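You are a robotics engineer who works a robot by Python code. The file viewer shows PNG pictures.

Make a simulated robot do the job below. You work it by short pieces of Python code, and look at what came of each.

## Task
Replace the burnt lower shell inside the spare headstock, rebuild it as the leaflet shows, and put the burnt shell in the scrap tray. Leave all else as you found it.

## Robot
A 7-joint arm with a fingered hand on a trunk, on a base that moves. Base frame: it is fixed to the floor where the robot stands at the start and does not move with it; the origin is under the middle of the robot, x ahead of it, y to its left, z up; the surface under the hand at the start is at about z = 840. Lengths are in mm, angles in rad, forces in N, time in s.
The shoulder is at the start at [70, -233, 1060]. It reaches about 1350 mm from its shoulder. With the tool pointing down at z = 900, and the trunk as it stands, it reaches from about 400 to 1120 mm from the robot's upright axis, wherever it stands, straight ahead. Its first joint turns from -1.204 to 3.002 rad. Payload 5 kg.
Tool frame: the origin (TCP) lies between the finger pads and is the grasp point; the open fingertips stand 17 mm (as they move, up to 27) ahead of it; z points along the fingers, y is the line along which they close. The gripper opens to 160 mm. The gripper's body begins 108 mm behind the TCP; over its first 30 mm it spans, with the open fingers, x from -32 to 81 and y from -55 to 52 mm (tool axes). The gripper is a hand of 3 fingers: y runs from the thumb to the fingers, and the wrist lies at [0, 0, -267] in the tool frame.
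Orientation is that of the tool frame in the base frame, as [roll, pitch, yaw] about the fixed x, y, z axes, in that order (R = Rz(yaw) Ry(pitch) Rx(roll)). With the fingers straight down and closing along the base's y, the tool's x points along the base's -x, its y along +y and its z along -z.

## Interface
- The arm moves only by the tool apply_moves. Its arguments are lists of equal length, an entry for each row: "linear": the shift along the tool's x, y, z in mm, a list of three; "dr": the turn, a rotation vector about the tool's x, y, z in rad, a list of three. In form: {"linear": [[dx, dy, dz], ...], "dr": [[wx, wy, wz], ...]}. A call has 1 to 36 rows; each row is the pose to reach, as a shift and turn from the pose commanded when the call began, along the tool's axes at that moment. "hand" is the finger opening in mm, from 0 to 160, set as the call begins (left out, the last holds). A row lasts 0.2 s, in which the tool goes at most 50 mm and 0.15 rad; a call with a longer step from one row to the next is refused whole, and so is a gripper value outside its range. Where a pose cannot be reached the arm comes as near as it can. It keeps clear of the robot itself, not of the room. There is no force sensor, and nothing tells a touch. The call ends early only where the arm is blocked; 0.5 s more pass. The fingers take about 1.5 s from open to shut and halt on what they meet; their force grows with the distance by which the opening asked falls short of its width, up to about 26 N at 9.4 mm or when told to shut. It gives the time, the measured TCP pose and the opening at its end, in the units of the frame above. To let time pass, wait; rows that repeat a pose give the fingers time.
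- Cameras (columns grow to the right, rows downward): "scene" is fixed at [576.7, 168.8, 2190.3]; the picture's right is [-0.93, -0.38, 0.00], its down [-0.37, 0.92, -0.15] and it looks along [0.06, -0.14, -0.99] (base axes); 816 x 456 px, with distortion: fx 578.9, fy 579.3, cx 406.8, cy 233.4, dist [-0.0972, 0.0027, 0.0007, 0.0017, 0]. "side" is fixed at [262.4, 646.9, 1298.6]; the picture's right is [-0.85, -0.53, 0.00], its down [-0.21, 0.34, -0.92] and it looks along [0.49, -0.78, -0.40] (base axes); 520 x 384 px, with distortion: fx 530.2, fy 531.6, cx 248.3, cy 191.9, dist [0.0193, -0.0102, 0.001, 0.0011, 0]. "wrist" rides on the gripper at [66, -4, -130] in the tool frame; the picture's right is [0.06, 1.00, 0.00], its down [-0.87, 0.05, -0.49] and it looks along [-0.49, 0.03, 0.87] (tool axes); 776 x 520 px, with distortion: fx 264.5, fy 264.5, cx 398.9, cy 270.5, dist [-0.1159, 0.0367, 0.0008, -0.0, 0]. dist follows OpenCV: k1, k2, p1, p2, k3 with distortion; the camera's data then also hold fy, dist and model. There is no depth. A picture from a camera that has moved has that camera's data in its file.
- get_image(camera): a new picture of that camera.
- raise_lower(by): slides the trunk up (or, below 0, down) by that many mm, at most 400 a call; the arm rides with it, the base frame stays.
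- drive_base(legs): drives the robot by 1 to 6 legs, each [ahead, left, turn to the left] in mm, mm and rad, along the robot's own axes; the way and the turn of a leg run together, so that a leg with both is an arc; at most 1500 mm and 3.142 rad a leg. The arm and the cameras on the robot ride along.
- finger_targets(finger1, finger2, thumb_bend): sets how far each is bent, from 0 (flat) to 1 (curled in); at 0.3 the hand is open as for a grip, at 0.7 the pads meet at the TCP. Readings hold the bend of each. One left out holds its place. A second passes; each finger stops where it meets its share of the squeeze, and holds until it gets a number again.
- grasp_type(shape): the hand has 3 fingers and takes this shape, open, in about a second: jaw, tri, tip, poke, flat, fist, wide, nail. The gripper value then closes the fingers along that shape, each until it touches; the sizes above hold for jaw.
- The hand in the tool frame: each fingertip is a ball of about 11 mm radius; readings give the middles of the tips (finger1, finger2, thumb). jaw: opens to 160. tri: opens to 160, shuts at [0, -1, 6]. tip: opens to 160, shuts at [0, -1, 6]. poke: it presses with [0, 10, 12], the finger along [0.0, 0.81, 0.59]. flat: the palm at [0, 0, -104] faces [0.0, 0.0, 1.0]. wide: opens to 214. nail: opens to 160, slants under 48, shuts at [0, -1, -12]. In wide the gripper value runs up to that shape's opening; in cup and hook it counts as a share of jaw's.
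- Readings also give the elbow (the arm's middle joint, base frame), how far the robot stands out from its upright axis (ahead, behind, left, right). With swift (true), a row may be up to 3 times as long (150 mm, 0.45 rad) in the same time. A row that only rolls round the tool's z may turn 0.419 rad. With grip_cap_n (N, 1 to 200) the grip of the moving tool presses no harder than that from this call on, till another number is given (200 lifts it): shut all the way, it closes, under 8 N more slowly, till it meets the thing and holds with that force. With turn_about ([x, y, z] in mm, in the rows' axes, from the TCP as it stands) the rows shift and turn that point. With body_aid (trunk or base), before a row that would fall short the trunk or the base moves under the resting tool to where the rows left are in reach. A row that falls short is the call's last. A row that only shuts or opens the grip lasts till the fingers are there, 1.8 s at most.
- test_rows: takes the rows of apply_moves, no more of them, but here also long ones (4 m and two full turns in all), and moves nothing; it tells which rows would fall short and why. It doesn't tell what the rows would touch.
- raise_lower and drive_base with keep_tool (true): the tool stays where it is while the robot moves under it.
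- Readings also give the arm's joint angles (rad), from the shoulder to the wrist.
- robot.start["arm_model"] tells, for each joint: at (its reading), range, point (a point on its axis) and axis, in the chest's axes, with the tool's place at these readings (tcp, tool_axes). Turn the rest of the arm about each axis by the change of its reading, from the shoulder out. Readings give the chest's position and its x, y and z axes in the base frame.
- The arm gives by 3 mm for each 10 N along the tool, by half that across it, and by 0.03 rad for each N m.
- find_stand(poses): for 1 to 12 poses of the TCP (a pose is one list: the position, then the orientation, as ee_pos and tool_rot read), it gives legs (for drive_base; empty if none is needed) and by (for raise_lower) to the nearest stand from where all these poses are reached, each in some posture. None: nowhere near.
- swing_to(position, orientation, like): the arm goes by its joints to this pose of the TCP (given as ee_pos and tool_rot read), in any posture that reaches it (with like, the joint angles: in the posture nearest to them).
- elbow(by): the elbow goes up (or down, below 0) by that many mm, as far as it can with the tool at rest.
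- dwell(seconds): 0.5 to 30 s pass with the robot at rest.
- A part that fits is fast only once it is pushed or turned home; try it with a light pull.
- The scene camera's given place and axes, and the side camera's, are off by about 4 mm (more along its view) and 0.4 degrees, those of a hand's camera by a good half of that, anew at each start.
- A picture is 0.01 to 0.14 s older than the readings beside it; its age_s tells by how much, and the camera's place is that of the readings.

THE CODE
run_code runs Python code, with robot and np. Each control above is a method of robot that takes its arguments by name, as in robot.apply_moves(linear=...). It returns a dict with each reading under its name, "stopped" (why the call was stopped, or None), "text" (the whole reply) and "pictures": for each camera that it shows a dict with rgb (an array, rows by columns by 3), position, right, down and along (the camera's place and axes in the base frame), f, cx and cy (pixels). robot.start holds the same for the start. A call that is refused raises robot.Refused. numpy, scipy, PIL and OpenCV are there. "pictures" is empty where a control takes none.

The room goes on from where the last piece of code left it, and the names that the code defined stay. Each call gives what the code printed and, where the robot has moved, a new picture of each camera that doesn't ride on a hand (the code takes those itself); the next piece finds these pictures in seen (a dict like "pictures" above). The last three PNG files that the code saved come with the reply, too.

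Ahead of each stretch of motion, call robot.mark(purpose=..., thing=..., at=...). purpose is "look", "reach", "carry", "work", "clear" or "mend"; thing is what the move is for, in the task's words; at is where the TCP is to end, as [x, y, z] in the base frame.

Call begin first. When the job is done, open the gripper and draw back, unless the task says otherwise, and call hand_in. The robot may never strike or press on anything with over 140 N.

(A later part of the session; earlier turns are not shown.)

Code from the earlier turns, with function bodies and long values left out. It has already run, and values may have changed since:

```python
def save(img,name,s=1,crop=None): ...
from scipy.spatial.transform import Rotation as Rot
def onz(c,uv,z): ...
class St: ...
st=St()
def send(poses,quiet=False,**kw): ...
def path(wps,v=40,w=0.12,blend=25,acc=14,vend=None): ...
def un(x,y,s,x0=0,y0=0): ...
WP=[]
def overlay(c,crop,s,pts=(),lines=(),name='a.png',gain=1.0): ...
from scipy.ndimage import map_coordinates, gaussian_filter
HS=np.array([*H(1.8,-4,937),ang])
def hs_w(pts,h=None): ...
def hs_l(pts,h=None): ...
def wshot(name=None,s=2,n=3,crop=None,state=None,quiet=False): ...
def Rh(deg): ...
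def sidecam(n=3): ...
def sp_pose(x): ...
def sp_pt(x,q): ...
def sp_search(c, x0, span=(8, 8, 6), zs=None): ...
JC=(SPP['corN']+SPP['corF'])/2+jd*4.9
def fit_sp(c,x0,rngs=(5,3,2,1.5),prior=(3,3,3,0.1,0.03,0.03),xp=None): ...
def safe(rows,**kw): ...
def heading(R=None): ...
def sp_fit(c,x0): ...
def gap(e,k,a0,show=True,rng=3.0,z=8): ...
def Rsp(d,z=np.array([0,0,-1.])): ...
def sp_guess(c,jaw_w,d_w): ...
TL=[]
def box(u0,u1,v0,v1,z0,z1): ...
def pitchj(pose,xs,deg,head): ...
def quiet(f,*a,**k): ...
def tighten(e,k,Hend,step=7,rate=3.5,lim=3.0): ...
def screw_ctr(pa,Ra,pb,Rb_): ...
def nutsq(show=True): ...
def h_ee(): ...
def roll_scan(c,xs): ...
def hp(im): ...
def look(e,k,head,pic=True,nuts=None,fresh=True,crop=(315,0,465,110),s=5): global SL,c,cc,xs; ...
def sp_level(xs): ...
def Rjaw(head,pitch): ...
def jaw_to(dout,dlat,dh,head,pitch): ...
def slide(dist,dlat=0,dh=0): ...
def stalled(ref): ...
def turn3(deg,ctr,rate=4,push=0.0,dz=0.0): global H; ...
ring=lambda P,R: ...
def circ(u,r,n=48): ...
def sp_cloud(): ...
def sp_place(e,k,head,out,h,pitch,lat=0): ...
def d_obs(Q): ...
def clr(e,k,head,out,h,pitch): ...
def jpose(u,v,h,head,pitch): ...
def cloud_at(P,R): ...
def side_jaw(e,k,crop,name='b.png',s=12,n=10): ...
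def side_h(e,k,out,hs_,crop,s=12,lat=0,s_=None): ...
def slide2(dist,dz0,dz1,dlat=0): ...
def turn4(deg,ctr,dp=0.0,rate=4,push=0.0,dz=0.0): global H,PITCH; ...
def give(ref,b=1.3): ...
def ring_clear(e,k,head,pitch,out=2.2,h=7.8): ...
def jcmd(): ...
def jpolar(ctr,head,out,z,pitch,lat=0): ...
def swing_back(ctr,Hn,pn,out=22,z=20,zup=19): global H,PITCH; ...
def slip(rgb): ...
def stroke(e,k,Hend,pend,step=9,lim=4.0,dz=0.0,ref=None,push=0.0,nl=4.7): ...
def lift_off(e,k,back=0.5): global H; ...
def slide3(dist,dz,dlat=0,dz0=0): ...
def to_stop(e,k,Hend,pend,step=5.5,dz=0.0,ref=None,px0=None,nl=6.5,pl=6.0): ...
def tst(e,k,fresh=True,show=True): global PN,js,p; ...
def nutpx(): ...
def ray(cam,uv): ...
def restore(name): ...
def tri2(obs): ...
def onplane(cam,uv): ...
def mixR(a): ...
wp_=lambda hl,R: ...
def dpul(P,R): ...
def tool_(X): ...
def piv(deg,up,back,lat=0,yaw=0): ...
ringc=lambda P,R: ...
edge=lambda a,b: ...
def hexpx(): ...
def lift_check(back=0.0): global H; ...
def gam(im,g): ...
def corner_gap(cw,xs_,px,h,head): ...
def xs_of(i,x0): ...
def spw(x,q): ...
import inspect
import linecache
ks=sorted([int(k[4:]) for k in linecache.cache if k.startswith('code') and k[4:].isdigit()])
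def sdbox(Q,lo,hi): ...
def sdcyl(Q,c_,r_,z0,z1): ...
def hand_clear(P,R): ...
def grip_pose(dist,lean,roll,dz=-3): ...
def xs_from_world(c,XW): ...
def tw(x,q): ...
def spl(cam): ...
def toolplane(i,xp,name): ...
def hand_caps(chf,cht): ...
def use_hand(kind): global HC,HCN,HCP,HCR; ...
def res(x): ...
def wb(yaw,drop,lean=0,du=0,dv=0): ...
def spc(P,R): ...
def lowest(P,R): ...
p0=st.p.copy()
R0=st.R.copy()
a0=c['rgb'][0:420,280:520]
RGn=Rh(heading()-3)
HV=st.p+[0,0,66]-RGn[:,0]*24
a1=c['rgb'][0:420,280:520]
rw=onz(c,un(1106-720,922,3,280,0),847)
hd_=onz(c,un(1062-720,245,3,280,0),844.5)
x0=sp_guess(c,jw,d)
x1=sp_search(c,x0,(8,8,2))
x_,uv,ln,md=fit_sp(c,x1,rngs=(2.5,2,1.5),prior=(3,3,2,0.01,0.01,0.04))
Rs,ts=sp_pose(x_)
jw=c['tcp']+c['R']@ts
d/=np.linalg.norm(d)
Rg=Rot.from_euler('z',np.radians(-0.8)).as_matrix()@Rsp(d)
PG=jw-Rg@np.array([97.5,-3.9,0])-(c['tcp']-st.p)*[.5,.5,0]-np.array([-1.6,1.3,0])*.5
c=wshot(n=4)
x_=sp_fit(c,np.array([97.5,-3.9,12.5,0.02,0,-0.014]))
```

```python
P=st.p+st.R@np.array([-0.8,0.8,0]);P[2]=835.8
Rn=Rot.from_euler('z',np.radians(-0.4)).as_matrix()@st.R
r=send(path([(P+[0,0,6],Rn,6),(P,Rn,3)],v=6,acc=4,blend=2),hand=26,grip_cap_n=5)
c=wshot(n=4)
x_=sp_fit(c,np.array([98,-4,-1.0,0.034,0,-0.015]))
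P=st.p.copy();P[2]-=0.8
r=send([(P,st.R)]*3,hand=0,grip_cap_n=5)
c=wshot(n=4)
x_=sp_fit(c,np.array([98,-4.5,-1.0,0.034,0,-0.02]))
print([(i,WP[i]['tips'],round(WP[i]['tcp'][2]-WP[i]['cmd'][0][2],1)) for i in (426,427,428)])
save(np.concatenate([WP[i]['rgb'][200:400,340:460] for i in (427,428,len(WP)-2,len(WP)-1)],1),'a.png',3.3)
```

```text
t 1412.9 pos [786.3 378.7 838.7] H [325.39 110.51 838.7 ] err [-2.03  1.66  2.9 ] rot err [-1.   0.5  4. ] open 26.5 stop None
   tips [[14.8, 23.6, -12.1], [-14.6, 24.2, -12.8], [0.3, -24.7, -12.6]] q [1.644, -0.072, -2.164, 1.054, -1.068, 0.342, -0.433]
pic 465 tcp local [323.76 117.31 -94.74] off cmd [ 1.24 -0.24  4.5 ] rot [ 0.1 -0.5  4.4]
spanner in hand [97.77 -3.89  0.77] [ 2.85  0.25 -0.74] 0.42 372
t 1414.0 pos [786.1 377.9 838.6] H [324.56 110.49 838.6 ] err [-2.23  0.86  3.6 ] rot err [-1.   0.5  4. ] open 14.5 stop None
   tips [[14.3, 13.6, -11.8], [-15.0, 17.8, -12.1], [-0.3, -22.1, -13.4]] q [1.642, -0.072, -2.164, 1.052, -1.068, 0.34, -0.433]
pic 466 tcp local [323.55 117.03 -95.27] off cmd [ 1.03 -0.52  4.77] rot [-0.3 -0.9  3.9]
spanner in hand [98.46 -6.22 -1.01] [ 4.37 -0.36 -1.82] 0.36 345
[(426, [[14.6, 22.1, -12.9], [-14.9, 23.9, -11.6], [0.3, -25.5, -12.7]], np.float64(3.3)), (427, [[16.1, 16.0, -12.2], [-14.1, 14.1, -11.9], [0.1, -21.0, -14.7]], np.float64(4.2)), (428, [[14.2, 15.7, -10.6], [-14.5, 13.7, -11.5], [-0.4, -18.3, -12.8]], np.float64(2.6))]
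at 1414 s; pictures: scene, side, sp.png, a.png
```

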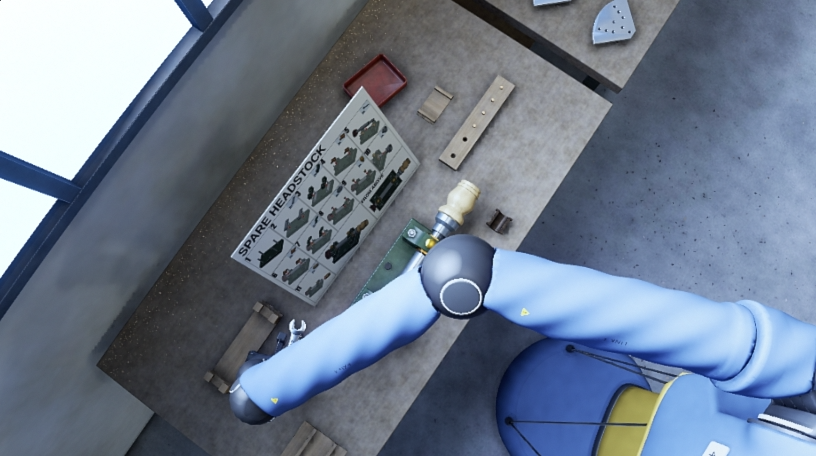

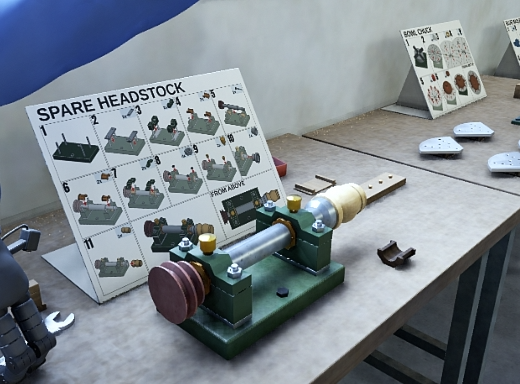

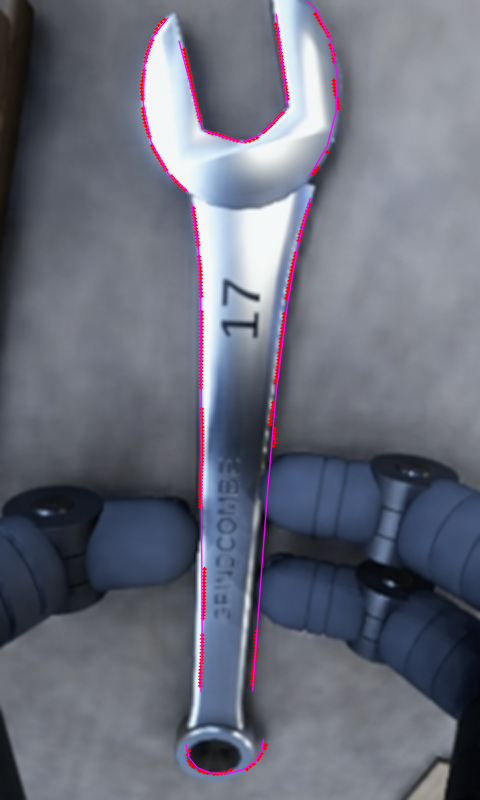

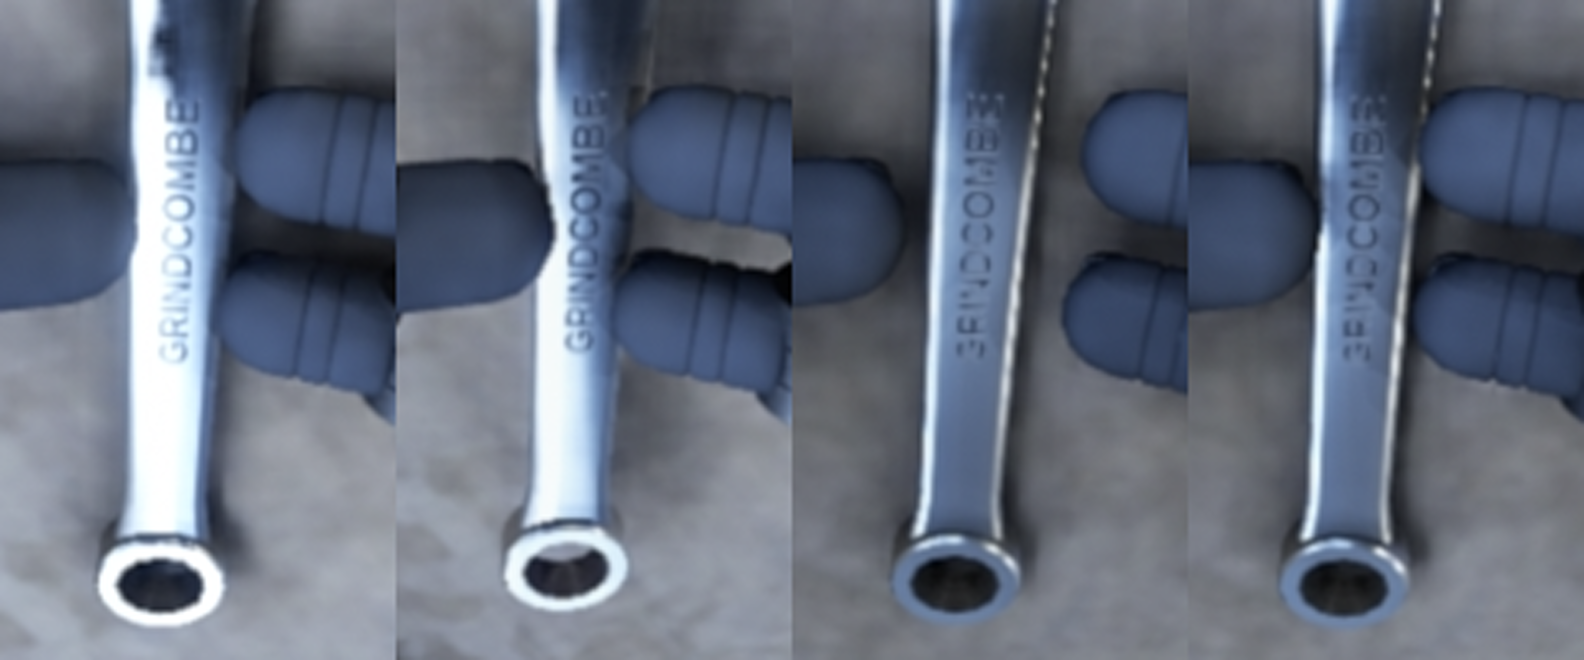

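```python
for i in list(range(352,446)):
    w_=WP[i];t_=np.array(w_['tips']);R_=w_['cmd'][1]
    print(i,np.round(hs_l(w_['cmd'][0])).astype(int).tolist(),'hd',round(heading(R_)),'pit',round(np.degrees(np.arcsin(-R_[2,0]))),'gap',round((t_[0,1]+t_[1,1])/2-t_[2,1],1),t_[:,1].tolist(),t_[:,2].tolist())
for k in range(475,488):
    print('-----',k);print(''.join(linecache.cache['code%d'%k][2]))
```

```text
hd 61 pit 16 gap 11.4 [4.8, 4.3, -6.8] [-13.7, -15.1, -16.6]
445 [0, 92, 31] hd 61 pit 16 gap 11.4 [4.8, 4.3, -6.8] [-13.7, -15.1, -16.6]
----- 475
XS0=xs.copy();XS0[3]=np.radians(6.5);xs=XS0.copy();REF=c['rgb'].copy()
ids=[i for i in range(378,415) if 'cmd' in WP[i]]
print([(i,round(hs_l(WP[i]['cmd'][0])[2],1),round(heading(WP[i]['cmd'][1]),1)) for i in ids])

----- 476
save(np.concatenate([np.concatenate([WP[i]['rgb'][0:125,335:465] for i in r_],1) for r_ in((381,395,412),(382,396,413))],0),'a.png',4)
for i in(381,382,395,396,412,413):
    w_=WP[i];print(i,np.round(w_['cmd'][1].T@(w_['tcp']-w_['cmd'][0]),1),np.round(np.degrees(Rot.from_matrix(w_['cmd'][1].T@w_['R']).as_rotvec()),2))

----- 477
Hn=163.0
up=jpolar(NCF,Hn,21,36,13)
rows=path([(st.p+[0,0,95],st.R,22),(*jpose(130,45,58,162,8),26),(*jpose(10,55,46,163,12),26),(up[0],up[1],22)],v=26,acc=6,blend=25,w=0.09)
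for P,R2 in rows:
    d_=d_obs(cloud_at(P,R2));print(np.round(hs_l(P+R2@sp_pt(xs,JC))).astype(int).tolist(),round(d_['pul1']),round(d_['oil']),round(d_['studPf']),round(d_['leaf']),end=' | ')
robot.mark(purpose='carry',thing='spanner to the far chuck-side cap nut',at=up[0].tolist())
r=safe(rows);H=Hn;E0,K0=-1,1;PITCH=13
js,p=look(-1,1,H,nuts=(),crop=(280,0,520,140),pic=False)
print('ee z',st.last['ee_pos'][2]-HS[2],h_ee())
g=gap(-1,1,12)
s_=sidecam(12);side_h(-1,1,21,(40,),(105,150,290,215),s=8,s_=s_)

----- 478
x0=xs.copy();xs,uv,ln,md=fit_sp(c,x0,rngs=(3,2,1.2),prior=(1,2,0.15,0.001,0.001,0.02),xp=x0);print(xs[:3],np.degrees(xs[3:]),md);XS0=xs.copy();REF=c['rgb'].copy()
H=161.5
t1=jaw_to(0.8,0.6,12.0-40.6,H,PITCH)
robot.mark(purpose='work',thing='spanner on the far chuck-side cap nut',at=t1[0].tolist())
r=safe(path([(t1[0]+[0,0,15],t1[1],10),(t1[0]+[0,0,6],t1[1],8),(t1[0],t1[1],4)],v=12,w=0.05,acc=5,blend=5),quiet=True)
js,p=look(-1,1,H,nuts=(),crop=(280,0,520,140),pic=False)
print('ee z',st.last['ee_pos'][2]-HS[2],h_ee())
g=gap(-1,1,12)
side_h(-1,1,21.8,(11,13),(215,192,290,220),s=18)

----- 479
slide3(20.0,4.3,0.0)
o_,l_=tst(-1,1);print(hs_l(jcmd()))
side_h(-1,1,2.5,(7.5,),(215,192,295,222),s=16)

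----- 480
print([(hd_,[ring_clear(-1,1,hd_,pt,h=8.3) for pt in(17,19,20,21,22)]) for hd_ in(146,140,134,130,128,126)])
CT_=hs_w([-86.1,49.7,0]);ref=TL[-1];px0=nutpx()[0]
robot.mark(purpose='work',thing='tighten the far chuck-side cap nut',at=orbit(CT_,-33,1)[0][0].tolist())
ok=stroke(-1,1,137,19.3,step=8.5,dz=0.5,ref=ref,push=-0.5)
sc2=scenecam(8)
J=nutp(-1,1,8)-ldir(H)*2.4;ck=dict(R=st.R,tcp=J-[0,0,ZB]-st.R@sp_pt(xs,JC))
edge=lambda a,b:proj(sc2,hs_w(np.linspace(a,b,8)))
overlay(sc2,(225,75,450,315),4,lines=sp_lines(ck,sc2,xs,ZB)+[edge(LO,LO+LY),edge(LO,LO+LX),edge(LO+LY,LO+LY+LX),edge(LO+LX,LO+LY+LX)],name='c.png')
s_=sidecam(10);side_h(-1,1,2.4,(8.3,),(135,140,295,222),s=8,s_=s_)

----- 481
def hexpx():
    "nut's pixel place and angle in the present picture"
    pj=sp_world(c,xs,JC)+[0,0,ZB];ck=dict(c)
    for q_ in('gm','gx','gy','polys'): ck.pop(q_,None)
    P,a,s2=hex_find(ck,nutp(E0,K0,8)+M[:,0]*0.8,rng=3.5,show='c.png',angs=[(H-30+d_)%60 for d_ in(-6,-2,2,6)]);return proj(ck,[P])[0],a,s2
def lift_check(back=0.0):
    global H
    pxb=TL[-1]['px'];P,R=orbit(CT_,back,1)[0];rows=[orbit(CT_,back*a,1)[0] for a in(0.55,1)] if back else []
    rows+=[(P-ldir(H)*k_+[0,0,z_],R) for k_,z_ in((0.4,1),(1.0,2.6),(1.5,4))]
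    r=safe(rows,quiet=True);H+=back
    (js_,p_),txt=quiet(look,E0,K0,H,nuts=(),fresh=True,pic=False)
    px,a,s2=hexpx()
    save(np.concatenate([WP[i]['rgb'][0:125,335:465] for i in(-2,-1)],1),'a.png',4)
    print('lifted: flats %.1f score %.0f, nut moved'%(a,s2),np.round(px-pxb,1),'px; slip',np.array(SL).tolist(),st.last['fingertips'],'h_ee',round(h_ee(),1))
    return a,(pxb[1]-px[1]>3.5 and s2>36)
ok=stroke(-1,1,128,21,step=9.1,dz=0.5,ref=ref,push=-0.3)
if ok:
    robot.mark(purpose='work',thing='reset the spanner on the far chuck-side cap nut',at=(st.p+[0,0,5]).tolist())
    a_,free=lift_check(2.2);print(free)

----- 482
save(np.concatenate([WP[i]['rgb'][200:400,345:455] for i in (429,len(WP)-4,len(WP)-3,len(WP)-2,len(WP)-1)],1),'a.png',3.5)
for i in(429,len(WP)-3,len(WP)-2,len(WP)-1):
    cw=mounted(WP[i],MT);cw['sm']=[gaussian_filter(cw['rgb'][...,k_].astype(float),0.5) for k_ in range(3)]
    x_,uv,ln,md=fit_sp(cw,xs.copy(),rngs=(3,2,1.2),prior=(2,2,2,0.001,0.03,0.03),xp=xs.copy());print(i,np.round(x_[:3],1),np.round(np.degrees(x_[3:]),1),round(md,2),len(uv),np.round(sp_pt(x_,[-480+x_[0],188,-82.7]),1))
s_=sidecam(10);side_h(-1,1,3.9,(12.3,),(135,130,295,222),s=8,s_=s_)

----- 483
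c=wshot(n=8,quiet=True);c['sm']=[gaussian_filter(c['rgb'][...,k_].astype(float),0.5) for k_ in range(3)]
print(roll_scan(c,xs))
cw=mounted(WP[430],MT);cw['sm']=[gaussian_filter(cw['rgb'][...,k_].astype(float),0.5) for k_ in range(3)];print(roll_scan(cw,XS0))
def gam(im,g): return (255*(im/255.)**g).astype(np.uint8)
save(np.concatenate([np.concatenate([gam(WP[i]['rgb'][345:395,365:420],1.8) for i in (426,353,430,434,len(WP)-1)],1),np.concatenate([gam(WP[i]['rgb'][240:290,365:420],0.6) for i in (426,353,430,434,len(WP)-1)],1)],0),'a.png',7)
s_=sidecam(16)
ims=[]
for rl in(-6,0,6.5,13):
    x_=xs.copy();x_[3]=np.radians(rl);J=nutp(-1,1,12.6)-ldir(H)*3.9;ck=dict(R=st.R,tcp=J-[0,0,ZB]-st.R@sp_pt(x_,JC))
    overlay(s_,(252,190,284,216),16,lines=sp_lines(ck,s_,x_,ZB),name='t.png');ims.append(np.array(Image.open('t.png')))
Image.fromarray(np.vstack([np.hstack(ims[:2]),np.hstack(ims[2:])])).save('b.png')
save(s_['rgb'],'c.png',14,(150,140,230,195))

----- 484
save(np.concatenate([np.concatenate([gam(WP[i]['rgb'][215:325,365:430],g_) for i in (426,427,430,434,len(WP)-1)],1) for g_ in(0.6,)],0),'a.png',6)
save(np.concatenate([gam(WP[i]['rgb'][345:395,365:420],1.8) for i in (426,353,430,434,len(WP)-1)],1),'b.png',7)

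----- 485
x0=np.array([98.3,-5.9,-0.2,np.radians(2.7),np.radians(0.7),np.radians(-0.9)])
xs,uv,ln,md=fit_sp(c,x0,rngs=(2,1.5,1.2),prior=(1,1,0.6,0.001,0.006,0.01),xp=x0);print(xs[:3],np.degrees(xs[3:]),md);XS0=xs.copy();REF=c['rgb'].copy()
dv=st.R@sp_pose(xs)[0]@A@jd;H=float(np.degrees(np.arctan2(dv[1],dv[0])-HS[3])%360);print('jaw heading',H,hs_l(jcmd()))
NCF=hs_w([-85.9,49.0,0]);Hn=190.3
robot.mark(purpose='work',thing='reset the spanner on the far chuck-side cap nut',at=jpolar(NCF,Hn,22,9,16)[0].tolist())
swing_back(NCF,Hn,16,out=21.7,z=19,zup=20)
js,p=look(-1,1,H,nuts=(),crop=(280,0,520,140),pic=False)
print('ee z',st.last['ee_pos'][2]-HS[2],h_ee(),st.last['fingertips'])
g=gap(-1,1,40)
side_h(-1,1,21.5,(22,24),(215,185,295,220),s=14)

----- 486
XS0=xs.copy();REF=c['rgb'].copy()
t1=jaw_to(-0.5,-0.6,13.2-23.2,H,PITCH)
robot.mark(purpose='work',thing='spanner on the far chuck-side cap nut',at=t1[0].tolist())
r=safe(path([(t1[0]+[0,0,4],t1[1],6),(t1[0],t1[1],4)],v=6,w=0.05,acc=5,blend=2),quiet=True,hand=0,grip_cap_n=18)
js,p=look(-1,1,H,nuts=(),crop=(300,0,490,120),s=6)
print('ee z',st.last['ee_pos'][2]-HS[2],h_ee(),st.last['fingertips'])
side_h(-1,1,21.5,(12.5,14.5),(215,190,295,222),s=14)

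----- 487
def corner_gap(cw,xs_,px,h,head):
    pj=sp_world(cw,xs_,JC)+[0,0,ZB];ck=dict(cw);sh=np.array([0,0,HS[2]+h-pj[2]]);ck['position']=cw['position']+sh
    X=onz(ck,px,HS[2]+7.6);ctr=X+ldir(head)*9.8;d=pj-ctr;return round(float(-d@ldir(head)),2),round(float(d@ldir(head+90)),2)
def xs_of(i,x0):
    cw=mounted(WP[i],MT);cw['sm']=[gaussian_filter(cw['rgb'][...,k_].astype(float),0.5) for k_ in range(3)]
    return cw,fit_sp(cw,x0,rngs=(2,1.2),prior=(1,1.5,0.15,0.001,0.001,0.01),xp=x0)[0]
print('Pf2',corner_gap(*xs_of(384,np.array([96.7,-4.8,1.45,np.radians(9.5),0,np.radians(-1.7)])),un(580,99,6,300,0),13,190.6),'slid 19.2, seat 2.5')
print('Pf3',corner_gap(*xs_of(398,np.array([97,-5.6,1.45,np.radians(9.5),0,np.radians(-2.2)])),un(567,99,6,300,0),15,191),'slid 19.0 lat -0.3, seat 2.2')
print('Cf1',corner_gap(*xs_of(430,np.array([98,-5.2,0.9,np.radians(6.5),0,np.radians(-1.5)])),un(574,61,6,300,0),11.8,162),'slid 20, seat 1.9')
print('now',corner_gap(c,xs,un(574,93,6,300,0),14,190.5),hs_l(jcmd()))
at 1414 s; pictures: none, as the robot has not moved
```

```python
for i in list(range(352,446)):
    w_=WP[i];t_=np.array(w_['tips']);R_=w_['cmd'][1]
    print(i,*np.round(hs_l(w_['cmd'][0])).astype(int),'h',round(heading(R_)),'p',round(np.degrees(np.arcsin(-R_[2,0]))),'g',round((t_[0,1]+t_[1,1])/2-t_[2,1],1),*np.round(t_[:,1]).astype(int))
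```

```text
352 -372 -66 -75 h 152 p 0 g 32.6 14 14 -19
353 -171 -129 50 h -138 p 3 g 32.6 14 14 -19
354 -176 -128 13 h -137 p 4 g 32.6 14 14 -19
355 -158 -117 13 h -137 p 4 g 32.6 14 14 -19
356 -150 -123 12 h -143 p 4 g 32.6 14 14 -19
357 -70 -143 12 h 168 p 4 g 33.2 15 14 -19
358 -52 -138 12 h 157 p 4 g 33.6 15 15 -19
359 -42 -135 12 h 151 p 4 g 33.6 15 15 -19
360 6 -81 12 h 108 p 4 g 32.8 15 16 -17
361 8 -75 12 h 104 p 4 g 32.8 15 16 -17
362 10 -68 12 h 100 p 4 g 31.2 15 16 -16
363 11 -61 12 h 96 p 4 g 31.2 15 16 -16
364 12 -55 12 h 92 p 4 g 31.2 15 16 -16
365 11 -62 12 h 97 p 4 g 32.1 15 15 -17
366 18 -65 12 h 97 p 4 g 32.1 15 15 -17
367 197 -84 49 h 104 p 4 g 32.1 15 15 -17
368 199 -78 12 h 101 p 4 g 32.1 15 15 -17
369 180 -69 12 h 101 p 4 g 32.0 15 15 -17
370 181 -60 12 h 96 p 4 g 32.9 16 17 -16
371 180 -69 12 h 101 p 4 g 31.7 14 15 -17
372 187 -73 12 h 101 p 4 g 31.7 14 15 -17
373 194 83 61 h 70 p 11 g 31.7 14 15 -17
374 195 83 29 h 70 p 11 g 31.7 14 15 -17
375 174 81 24 h 70 p 11 g 31.7 14 15 -17
376 168 94 26 h 61 p 13 g 31.7 14 15 -17
377 160 106 28 h 53 p 14 g 31.7 14 15 -17
378 151 116 30 h 45 p 15 g 31.7 14 15 -17
379 140 125 32 h 37 p 16 g 31.7 14 15 -17
380 130 130 35 h 31 p 18 g 31.7 14 15 -17
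381 122 134 38 h 25 p 19 g 31.7 14 15 -17
382 126 134 43 h 27 p 19 g 32.2 15 15 -17
383 198 50 52 h 87 p 15 g 32.3 16 15 -17
384 198 51 37 h 87 p 15 g 32.3 16 15 -17
385 179 55 32 h 87 p 15 g 32.3 16 15 -17
386 178 69 32 h 78 p 15 g 32.3 16 15 -17
387 174 82 32 h 70 p 16 g 32.3 16 15 -17
388 168 95 32 h 61 p 16 g 32.3 16 15 -17
389 160 107 33 h 53 p 16 g 32.3 16 15 -17
390 152 117 33 h 45 p 16 g 32.9 16 16 -17
391 142 125 33 h 37 p 16 g 32.9 16 16 -17
392 132 131 36 h 31 p 18 g 32.6 16 15 -17
393 126 134 37 h 27 p 18 g 32.6 16 15 -17
394 120 136 38 h 23 p 19 g 32.4 16 15 -17
395 127 133 38 h 28 p 19 g 32.4 16 15 -17
396 127 134 43 h 27 p 19 g 32.4 16 15 -17
397 199 51 48 h 86 p 15 g 32.4 16 15 -17
398 198 52 39 h 86 p 15 g 32.4 16 15 -17
399 179 55 32 h 86 p 15 g 32.4 16 15 -17
400 179 64 32 h 81 p 15 g 32.0 16 15 -17
401 177 72 32 h 76 p 15 g 32.0 16 15 -17
402 175 79 32 h 71 p 15 g 32.4 16 16 -17
403 172 87 32 h 66 p 15 g 32.4 16 16 -17
404 168 95 32 h 61 p 15 g 32.4 16 16 -17
405 164 102 32 h 56 p 15 g 32.4 16 16 -17
406 160 108 32 h 51 p 15 g 32.4 16 16 -17
407 154 115 32 h 46 p 15 g 32.4 16 16 -17
408 148 120 32 h 42 p 15 g 32.2 16 16 -17
409 142 125 33 h 37 p 16 g 32.0 16 16 -16
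410 136 129 34 h 32 p 16 g 31.8 16 16 -16
411 129 133 35 h 28 p 17 g 32.4 16 17 -16
412 138 127 35 h 35 p 17 g 31.9 16 16 -16
413 139 128 40 h 35 p 17 g 32.0 16 16 -16
414 20 97 59 h 61 p 12 g 10.8 3 4 -8
415 20 97 59 h 61 p 12 g 10.8 3 4 -8
416 179 122 65 h 36 p -10 g 172.2 83 84 -89
417 169 108 -36 h 36 p -10 g 62.5 27 28 -35
418 168 100 -60 h 36 p -10 g 23.2 10 11 -13
419 282 46 -58 h 56 p 0 g 5.6 2 3 -3
420 170 103 -40 h 36 p -10 g 52.0 24 26 -27
421 166 100 -68 h 36 p -10 g 21.8 11 11 -11
422 165 108 -46 h 33 p 4 g 20.6 11 11 -10
423 285 40 -66 h 56 p 0 g 22.1 11 11 -11
424 280 44 -20 h 56 p 0 g 177.1 89 88 -88
425 293 45 -82 h 56 p 0 g 53.6 24 25 -29
426 293 44 -99 h 56 p 0 g 48.5 22 24 -26
427 293 44 -100 h 56 p 0 g 36.0 16 14 -21
428 293 44 -70 h 56 p 0 g 33.0 16 14 -18
429 16 104 58 h 58 p 12 g 33.0 16 14 -18
430 16 106 30 h 57 p 12 g 33.0 16 14 -18
431 -3 100 26 h 57 p 12 g 32.6 15 14 -18
432 -12 111 29 h 49 p 14 g 32.6 15 14 -18
433 -22 120 33 h 41 p 16 g 32.0 14 14 -18
434 -33 128 36 h 33 p 18 g 32.0 14 14 -18
435 -47 135 39 h 24 p 20 g 29.5 13 12 -17
436 -43 135 43 h 26 p 20 g 29.4 13 12 -17
437 -43 135 43 h 26 p 20 g 29.4 13 12 -17
438 30 49 47 h 85 p 16 g 29.4 13 12 -17
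439 29 49 37 h 85 p 16 g 29.4 13 12 -17
440 12 52 31 h 85 p 16 g 29.4 13 12 -17
441 9 67 31 h 77 p 16 g 32.0 14 15 -18
442 6 80 31 h 69 p 16 g 30.6 14 14 -16
443 0 92 31 h 61 p 16 g 11.4 5 4 -7
444 0 92 31 h 61 p 16 g 11.4 5 4 -7
445 0 92 31 h 61 p 16 g 11.4 5 4 -7
at 1414 s; pictures: none, as the robot has not moved
```

```python
for d_ in TL[-8:]: print({k:(np.round(v,1).tolist() if not isinstance(v,(dict,str)) and np.size(v)<7 else '.') for k,v in d_.items()})
save(np.concatenate([np.concatenate([WP[i]['rgb'][0:400,335:470] for i in range(436,445)],1)],0),'a.png',1.5)
```

```text
{'e': -1, 'k': 1, 'H': 153.3, 'nut': 154.7, 'jaw': 153.5, 'xs': [98.0, -5.2, 0.9, 0.1, -0.0, -0.0], 'tips': '.', 'rot': 0.0, 'err': [-1.7, 2.1, -2.5], 't': 1312.6, 'P': [634.0, -5.1, 943.0], 'px': [399.5, 44.3]}
{'e': -1, 'k': 1, 'H': 145.2, 'nut': 147.6, 'jaw': 145.2, 'xs': [98.0, -5.4, 0.9, 0.1, -0.0, -0.0], 'tips': '.', 'rot': -0.2, 'err': [0.1, 2.4, -1.9], 't': 1315.8, 'P': [632.4, -5.3, 943.0], 'px': [399.1, 43.9]}
{'e': -1, 'k': 1, 'H': 137.0, 'nut': 138.9, 'jaw': 137.4, 'xs': [98.0, -5.8, 1.0, 0.1, -0.0, -0.0], 'tips': '.', 'rot': 0.0, 'err': [-0.8, 2.4, -2.8], 't': 1319.0, 'P': [633.5, -5.7, 943.0], 'px': [397.9, 43.4]}
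{'e': -1, 'k': 1, 'H': 128.0, 'nut': 129.8, 'jaw': 127.9, 'xs': [98.4, -5.7, 0.9, 0.1, -0.0, -0.0], 'tips': '.', 'rot': -0.2, 'err': [-0.6, 1.1, -2.5], 't': 1325.5, 'P': [633.6, -6.5, 943.0], 'px': [398.2, 42.1]}
{'e': -1, 'k': 1, 'H': 190.3, 'nut': 191.2, 'jaw': 189.8, 'xs': [98.0, -4.8, -0.2, 0.0, 0.0, -0.0], 'tips': '.', 'rot': 0.2, 'err': [-1.6, 1.9, -0.8], 't': 1340.3, 'P': [631.1, -5.1, 943.0], 'px': [401.2, 37.2]}
{'e': -1, 'k': 1, 'H': 182.0, 'nut': 186.2, 'jaw': 183.2, 'xs': [97.9, -6.1, -0.2, 0.0, 0.0, -0.0], 'tips': '.', 'rot': 0.1, 'err': [-2.0, 2.5, -2.8], 't': 1344.0, 'P': [632.1, -5.0, 943.0], 'px': [398.5, 41.2]}
{'e': -1, 'k': 1, 'H': 174.0, 'nut': 176.7, 'jaw': 174.9, 'xs': [97.6, -5.6, -0.2, 0.0, 0.0, -0.0], 'tips': '.', 'rot': -0.1, 'err': [-2.3, 1.0, -2.6], 't': 1347.1, 'P': [633.4, -4.9, 943.0], 'px': [399.8, 41.7]}
{'e': -1, 'k': 1, 'H': 166.0, 'nut': 171.4, 'jaw': 166.5, 'xs': [98.4, -5.5, -0.2, 0.0, 0.0, -0.0], 'tips': '.', 'rot': -0.1, 'err': [-0.2, 1.9, -3.2], 't': 1350.4, 'P': [632.4, -5.4, 943.0], 'px': [399.1, 44.3]}
at 1414 s; pictures: a.png
```

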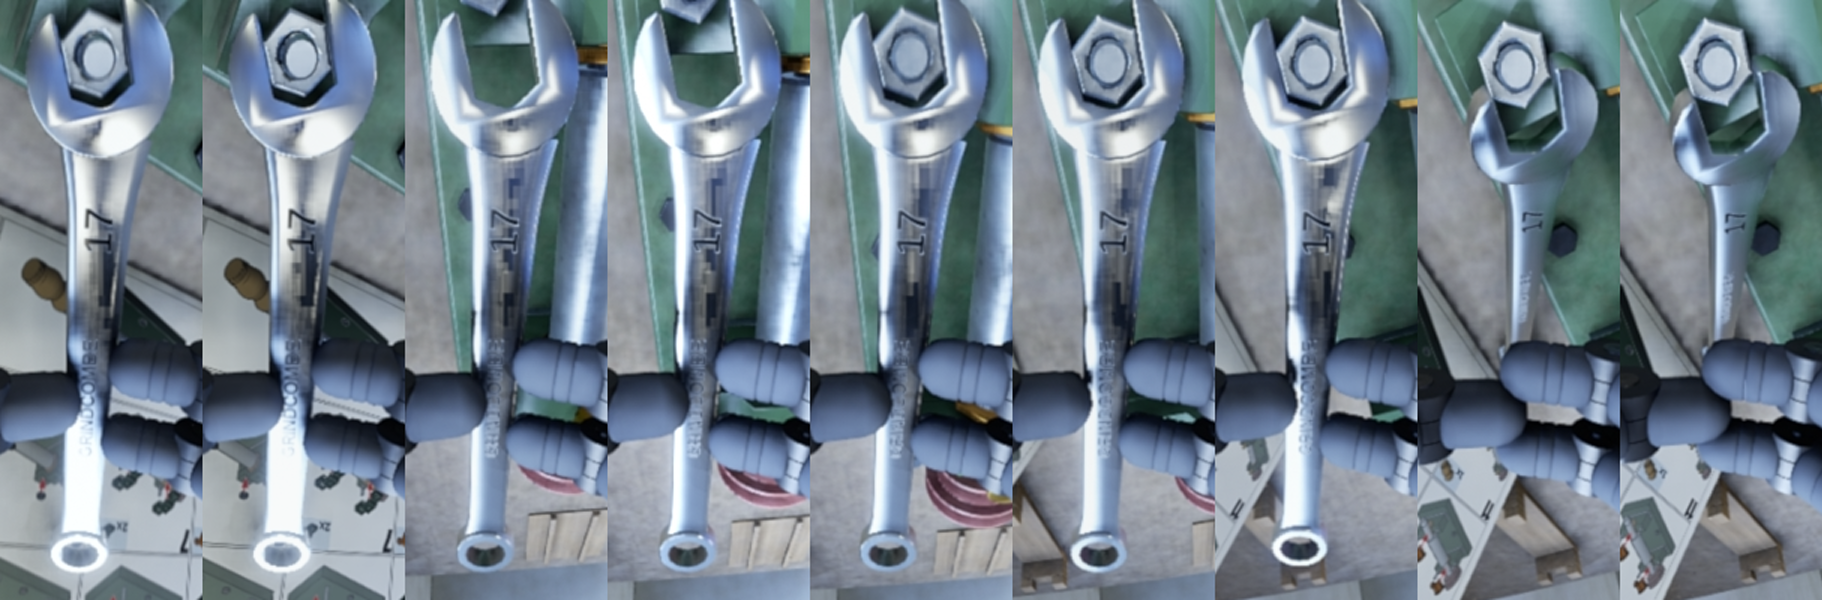

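```python
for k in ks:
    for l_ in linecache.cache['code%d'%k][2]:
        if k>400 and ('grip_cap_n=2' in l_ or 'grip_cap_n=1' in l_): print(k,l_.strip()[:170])
p0=st.p.copy()
robot.mark(purpose='mend',thing='spanner',at=list(p0+[0,0,30]))
r=send([(p0+[0,0,z_],st.R) for z_ in(0.5,1.5,3,6,12,20,27,30)],hand=0,grip_cap_n=12)
c=wshot(n=5)
xs=sp_fit(c,np.array([98.2,-5.5,0.5,0.1,0,-0.022]));print(roll_scan(c,xs))
save(np.concatenate([WP[i]['rgb'][0:400,340:470] for i in (352,428,436,len(WP)-1)],1),'a.png',2.7)
```

```text
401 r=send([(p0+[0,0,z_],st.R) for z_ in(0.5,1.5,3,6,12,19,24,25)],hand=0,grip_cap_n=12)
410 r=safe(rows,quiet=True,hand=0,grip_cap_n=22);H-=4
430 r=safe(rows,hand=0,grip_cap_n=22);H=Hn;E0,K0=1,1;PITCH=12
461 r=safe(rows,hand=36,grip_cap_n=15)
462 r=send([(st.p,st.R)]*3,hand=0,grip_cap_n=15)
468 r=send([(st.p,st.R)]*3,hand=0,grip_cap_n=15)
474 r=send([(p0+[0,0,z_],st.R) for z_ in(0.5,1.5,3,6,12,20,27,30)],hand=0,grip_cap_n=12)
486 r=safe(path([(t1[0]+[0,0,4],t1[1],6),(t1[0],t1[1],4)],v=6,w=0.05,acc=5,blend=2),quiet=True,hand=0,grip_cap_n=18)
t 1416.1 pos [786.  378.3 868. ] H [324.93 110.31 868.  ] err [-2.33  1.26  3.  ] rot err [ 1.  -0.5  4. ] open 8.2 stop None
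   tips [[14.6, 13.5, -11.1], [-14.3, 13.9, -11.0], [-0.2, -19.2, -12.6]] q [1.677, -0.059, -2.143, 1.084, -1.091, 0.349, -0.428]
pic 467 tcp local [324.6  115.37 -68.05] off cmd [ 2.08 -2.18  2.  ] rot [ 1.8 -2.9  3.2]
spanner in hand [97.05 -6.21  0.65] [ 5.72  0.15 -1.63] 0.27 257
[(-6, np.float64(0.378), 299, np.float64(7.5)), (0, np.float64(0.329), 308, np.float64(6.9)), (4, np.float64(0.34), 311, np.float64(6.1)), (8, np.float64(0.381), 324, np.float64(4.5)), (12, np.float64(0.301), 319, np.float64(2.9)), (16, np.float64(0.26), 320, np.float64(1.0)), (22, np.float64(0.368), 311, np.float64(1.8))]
at 1416 s; pictures: scene, side, sp.png, a.png
```

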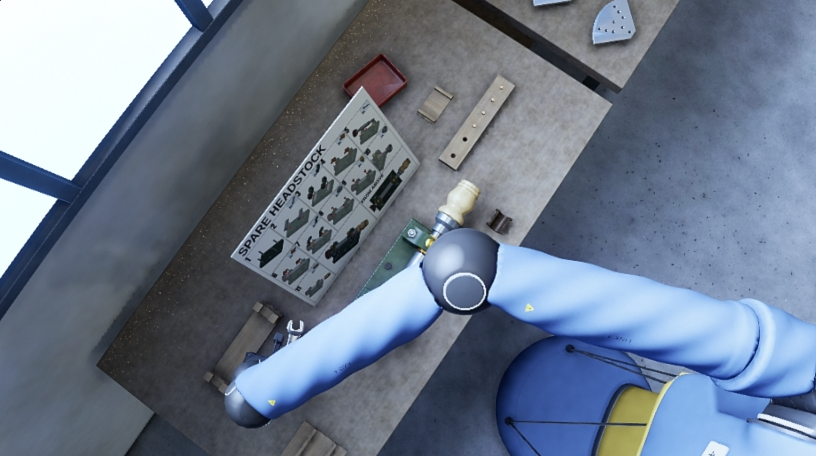

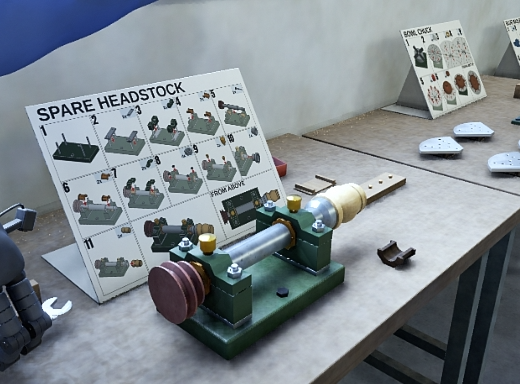

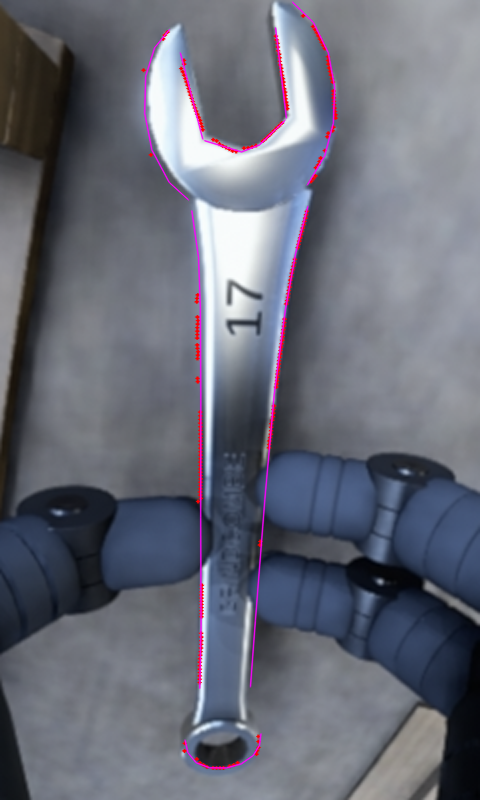

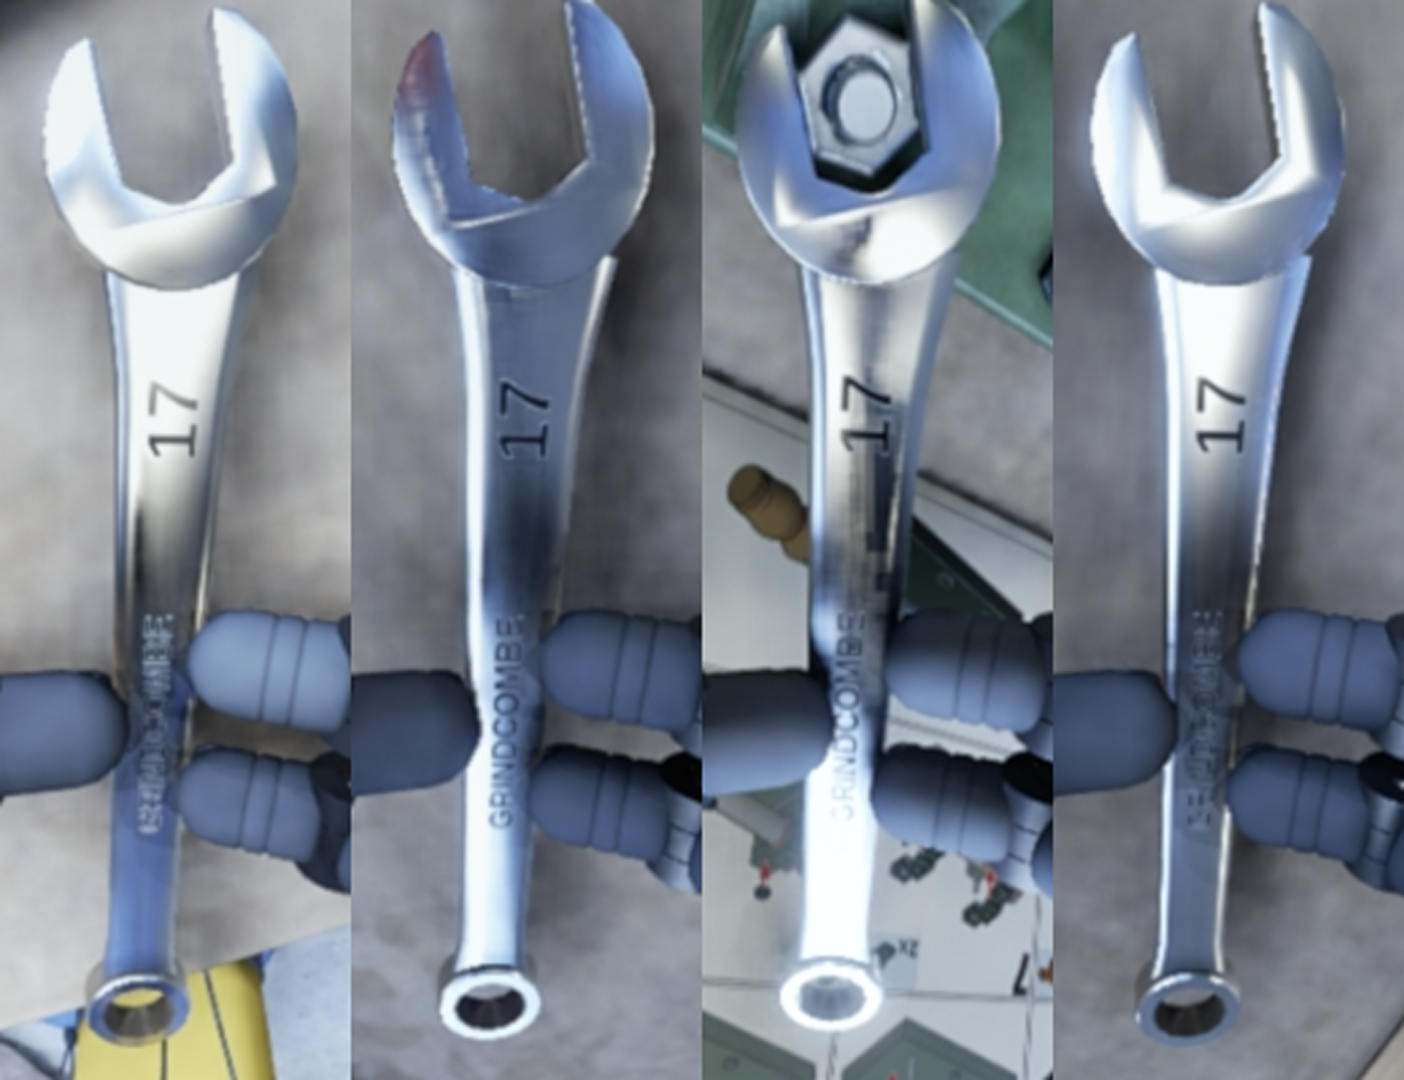

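```python
p0=st.p.copy()
r=send([(p0+[0,0,z_],st.R) for z_ in(1,3,5)],hand=0,grip_cap_n=22)
c=wshot(n=8);c['sm']=[gaussian_filter(c['rgb'][...,k_].astype(float),0.5) for k_ in range(3)]
for rl in(6.5,9.5,12.5):
    x0=np.array([97.5,-6,1.45,np.radians(rl),0,np.radians(-1.7)])
    x_,uv,ln,md=fit_sp(c,x0,rngs=(3,2,1.2),prior=(2,2,1,0.001,0.01,0.02),xp=x0);print(rl,np.round(x_[:3],2),np.round(np.degrees(x_[3:]),2),round(md,3),len(uv))
save(np.concatenate([gam(WP[i]['rgb'][345:395,365:420],1.0) for i in (465,352,384,428,436,len(WP)-1)],1),'b.png',5)
save(np.concatenate([WP[i]['rgb'][0:400,340:470] for i in (352,384,467,len(WP)-1)],1),'a.png',2.7)
```

```text
t 1417.2 pos [787.7 378.1 872.6] H [325.11 112.01 872.6 ] err [-0.63  1.06  2.6 ] rot err [ 1.  -0.5  4. ] open 7.2 stop None
   tips [[14.6, 13.5, -11.1], [-15.5, 12.8, -10.5], [-0.2, -19.2, -12.6]] q [1.682, -0.058, -2.142, 1.086, -1.094, 0.353, -0.428]
pic 468 tcp local [324.6  117.8  -63.35] off cmd [2.07 0.25 1.69] rot [ 0.  -0.9  2.9]
6.5 [97.61 -6.01  2.36] [ 6.5  -0.13 -1.56] 0.325 300
9.5 [97.93 -5.93  2.61] [ 9.5  -0.13 -1.99] 0.325 292
12.5 [97.9  -5.86  1.88] [12.5  -0.1  -2.02] 0.283 291
at 1417 s; pictures: scene, side, b.png, a.png
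```

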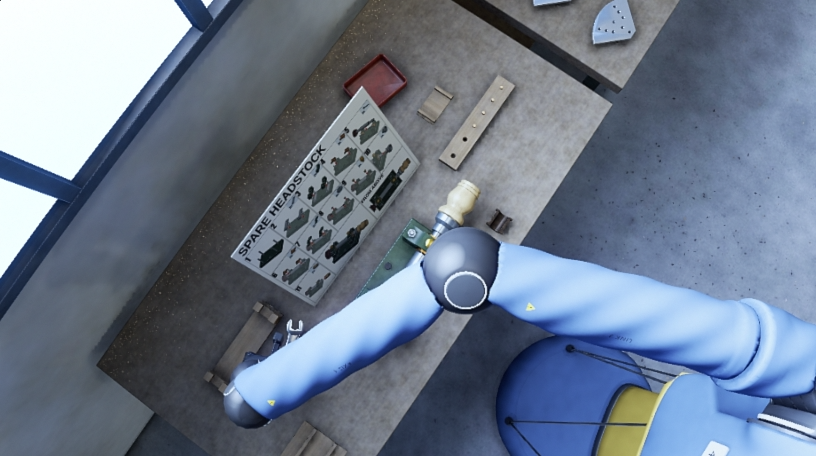

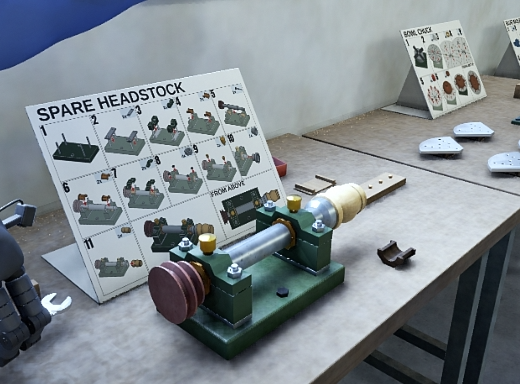

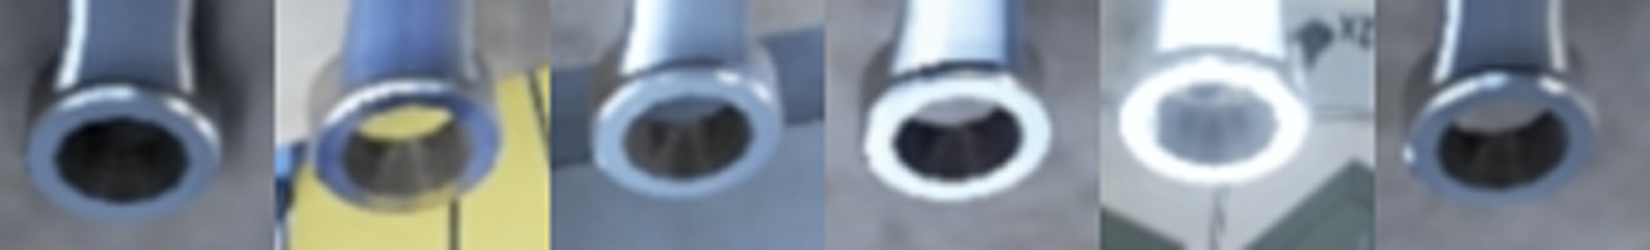

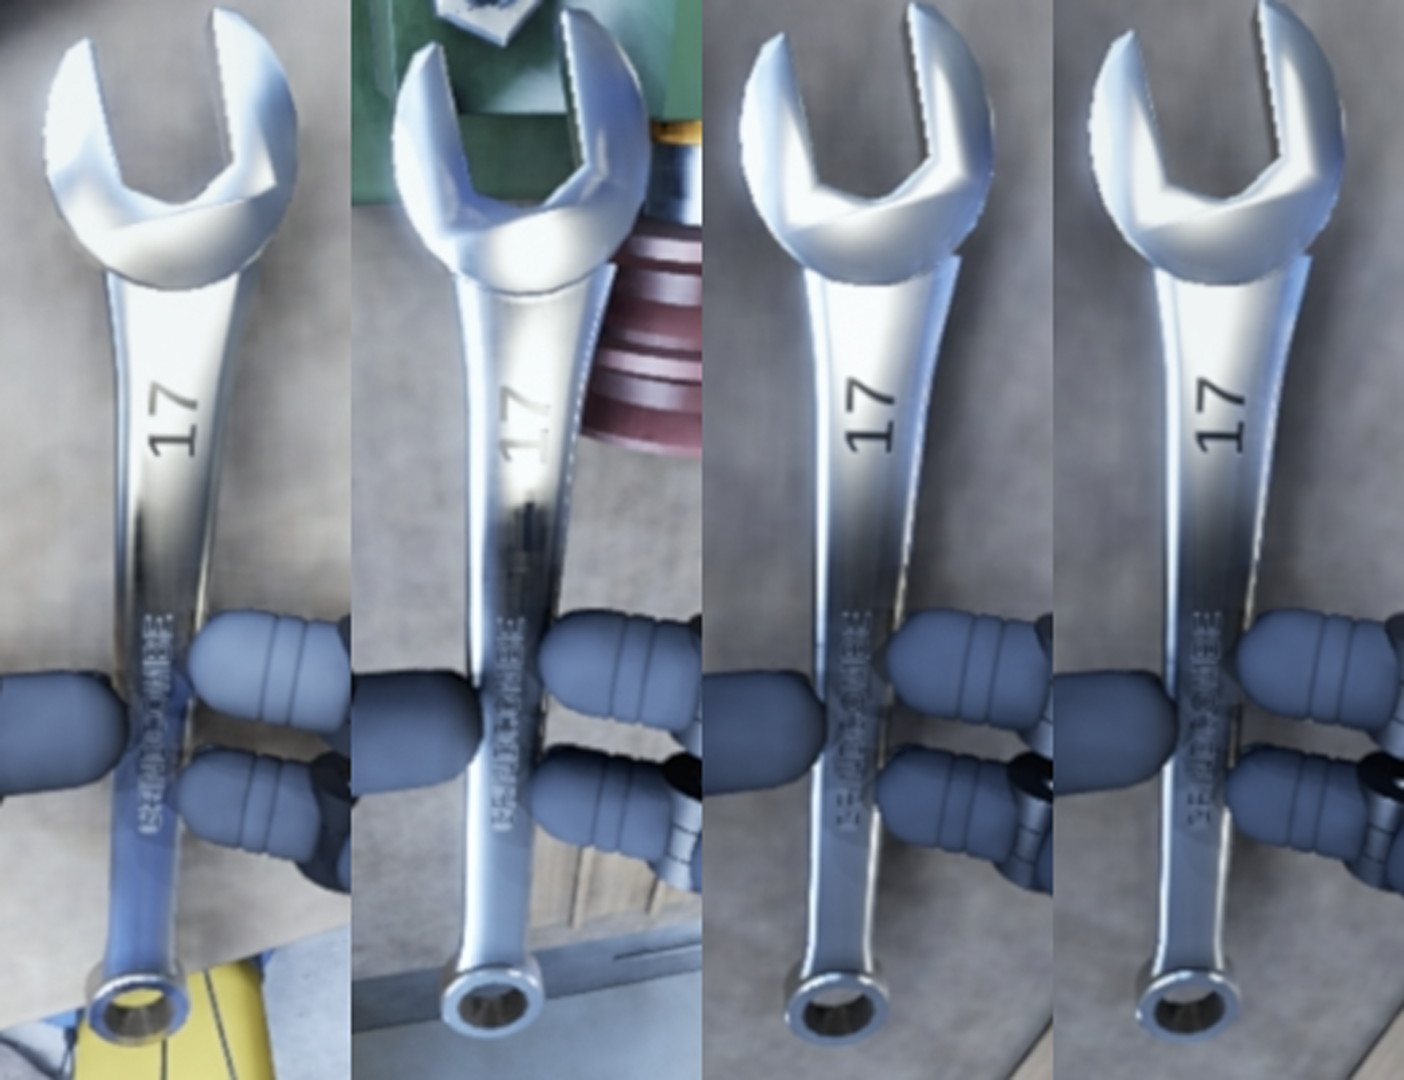

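```python
x0=np.array([97.8,-5.9,1.45,np.radians(10.3),0,np.radians(-2.0)])
xs,uv,ln,md=fit_sp(c,x0,rngs=(2,1.5,1.2),prior=(1,2,0.15,0.001,0.001,0.02),xp=x0);print(xs[:3],np.degrees(xs[3:]),md);XS0=xs.copy();REF=c['rgb'].copy()
Hn=171.0;NCF=hs_w([-85.9,48.6,0])
up=jpolar(NCF,Hn,21,30,13)
rows=path([(*jpose(215,125,25,198,4),24),(*jpose(130,85,52,184,9),28),(*jpose(10,60,46,173,12),28),(up[0],up[1],22)],v=26,acc=6,blend=25,w=0.09)
use_hand('nail');ok=True
for P,R2 in rows:
    d_=d_obs(cloud_at(P,R2));hc=min(v[0] for v in hand_clear(P,R2).values());print(np.round(hs_l(P+R2@sp_pt(xs,JC))).astype(int).tolist(),round(d_['pul1']),round(d_['oil']),round(d_['studPf']),round(d_['leaf']),hc,end=' | ')
    ok&=min(d_['pul1'],d_['oil'],d_['studPf'],d_['leaf'],hc)>9
print(ok)
if ok:
    robot.mark(purpose='carry',thing='spanner to the far chuck-side cap nut',at=up[0].tolist())
    r=safe(rows);H=Hn;E0,K0=-1,1;PITCH=13
    js,p=look(-1,1,H,nuts=(),crop=(280,0,520,140),pic=False)
    print('ee z',st.last['ee_pos'][2]-HS[2],h_ee())
    g=gap(-1,1,21)
    s_=sidecam(12);side_h(-1,1,21,(32,35),(200,170,300,220),s=10,s_=s_)
```

```text
[97.76 -5.97  1.5 ] [10.3  -0.   -2.21] 0.3334584881034842
[229, 148, -62] 97 175 150 38 10.8 | [227, 145, -52] 92 172 147 40 15.6 | [224, 141, -36] 85 167 142 44 26.7 | [221, 136, -15] 78 161 136 49 41.3 | [217, 130, 7] 74 154 130 58 56.3 | [207, 122, 24] 70 141 118 65 68.1 | [185, 111, 34] 65 119 94 73 74.3 | [160, 99, 42] 58 94 67 86 75.1 | [135, 89, 49] 54 71 40 98 62.5 | [110, 81, 51] 49 53 30 105 58.6 | [83, 75, 50] 44 44 29 107 59.8 | [56, 70, 48] 47 44 28 103 61.5 | [30, 64, 47] 54 53 33 90 58.9 | [7, 60, 45] 60 62 35 85 54.1 | [-14, 57, 41] 65 62 38 84 51.8 | [-34, 55, 37] 68 44 40 82 53.8 | [-50, 53, 33] 74 33 45 81 56.8 | [-61, 52, 31] 76 27 48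 80 58.8 | [-65, 52, 30] 76 24 50 80 60.1 | True
t 1421.4 pos [693.5  89.3 991.4] H [ 22.71  83.15 991.4 ] err [-2.59 -0.47  2.78] rot err [-4.5  0.9  1. ] open 7.1 stop None
   tips [[14.6, 13.5, -11.1], [-15.5, 12.8, -10.5], [0.2, -17.7, -12.8]] q [1.738, 0.689, -1.868, 1.686, -1.136, 0.284, 0.113]
spanner in hand [97.83 -6.21  1.51] [10.3   0.01 -2.06] 0.38 254 slip px [(np.float64(-0.1), np.float64(-0.0), 0.68), (np.float64(0.3), np.float64(0.1), 0.18)]
  fit: tcp shift [ 0.43 -1.23 -0.48] rot [-0.22  0.79  3.93] n 129 md 0.2
jaw: out, lateral, height, angle [20.04 -0.53 34.07  0.14]
ee z 56.354076806148214 34.70535554337685
  nut flats 22.8 (score 27, off [0.9 0. ]) -> jaw heading wanted 172.8; out, lat, h, angle [18.99  1.13 34.49 -1.91] ee z 56.4
at 1421 s; pictures: scene, side, a.png, t.png, b.png
```

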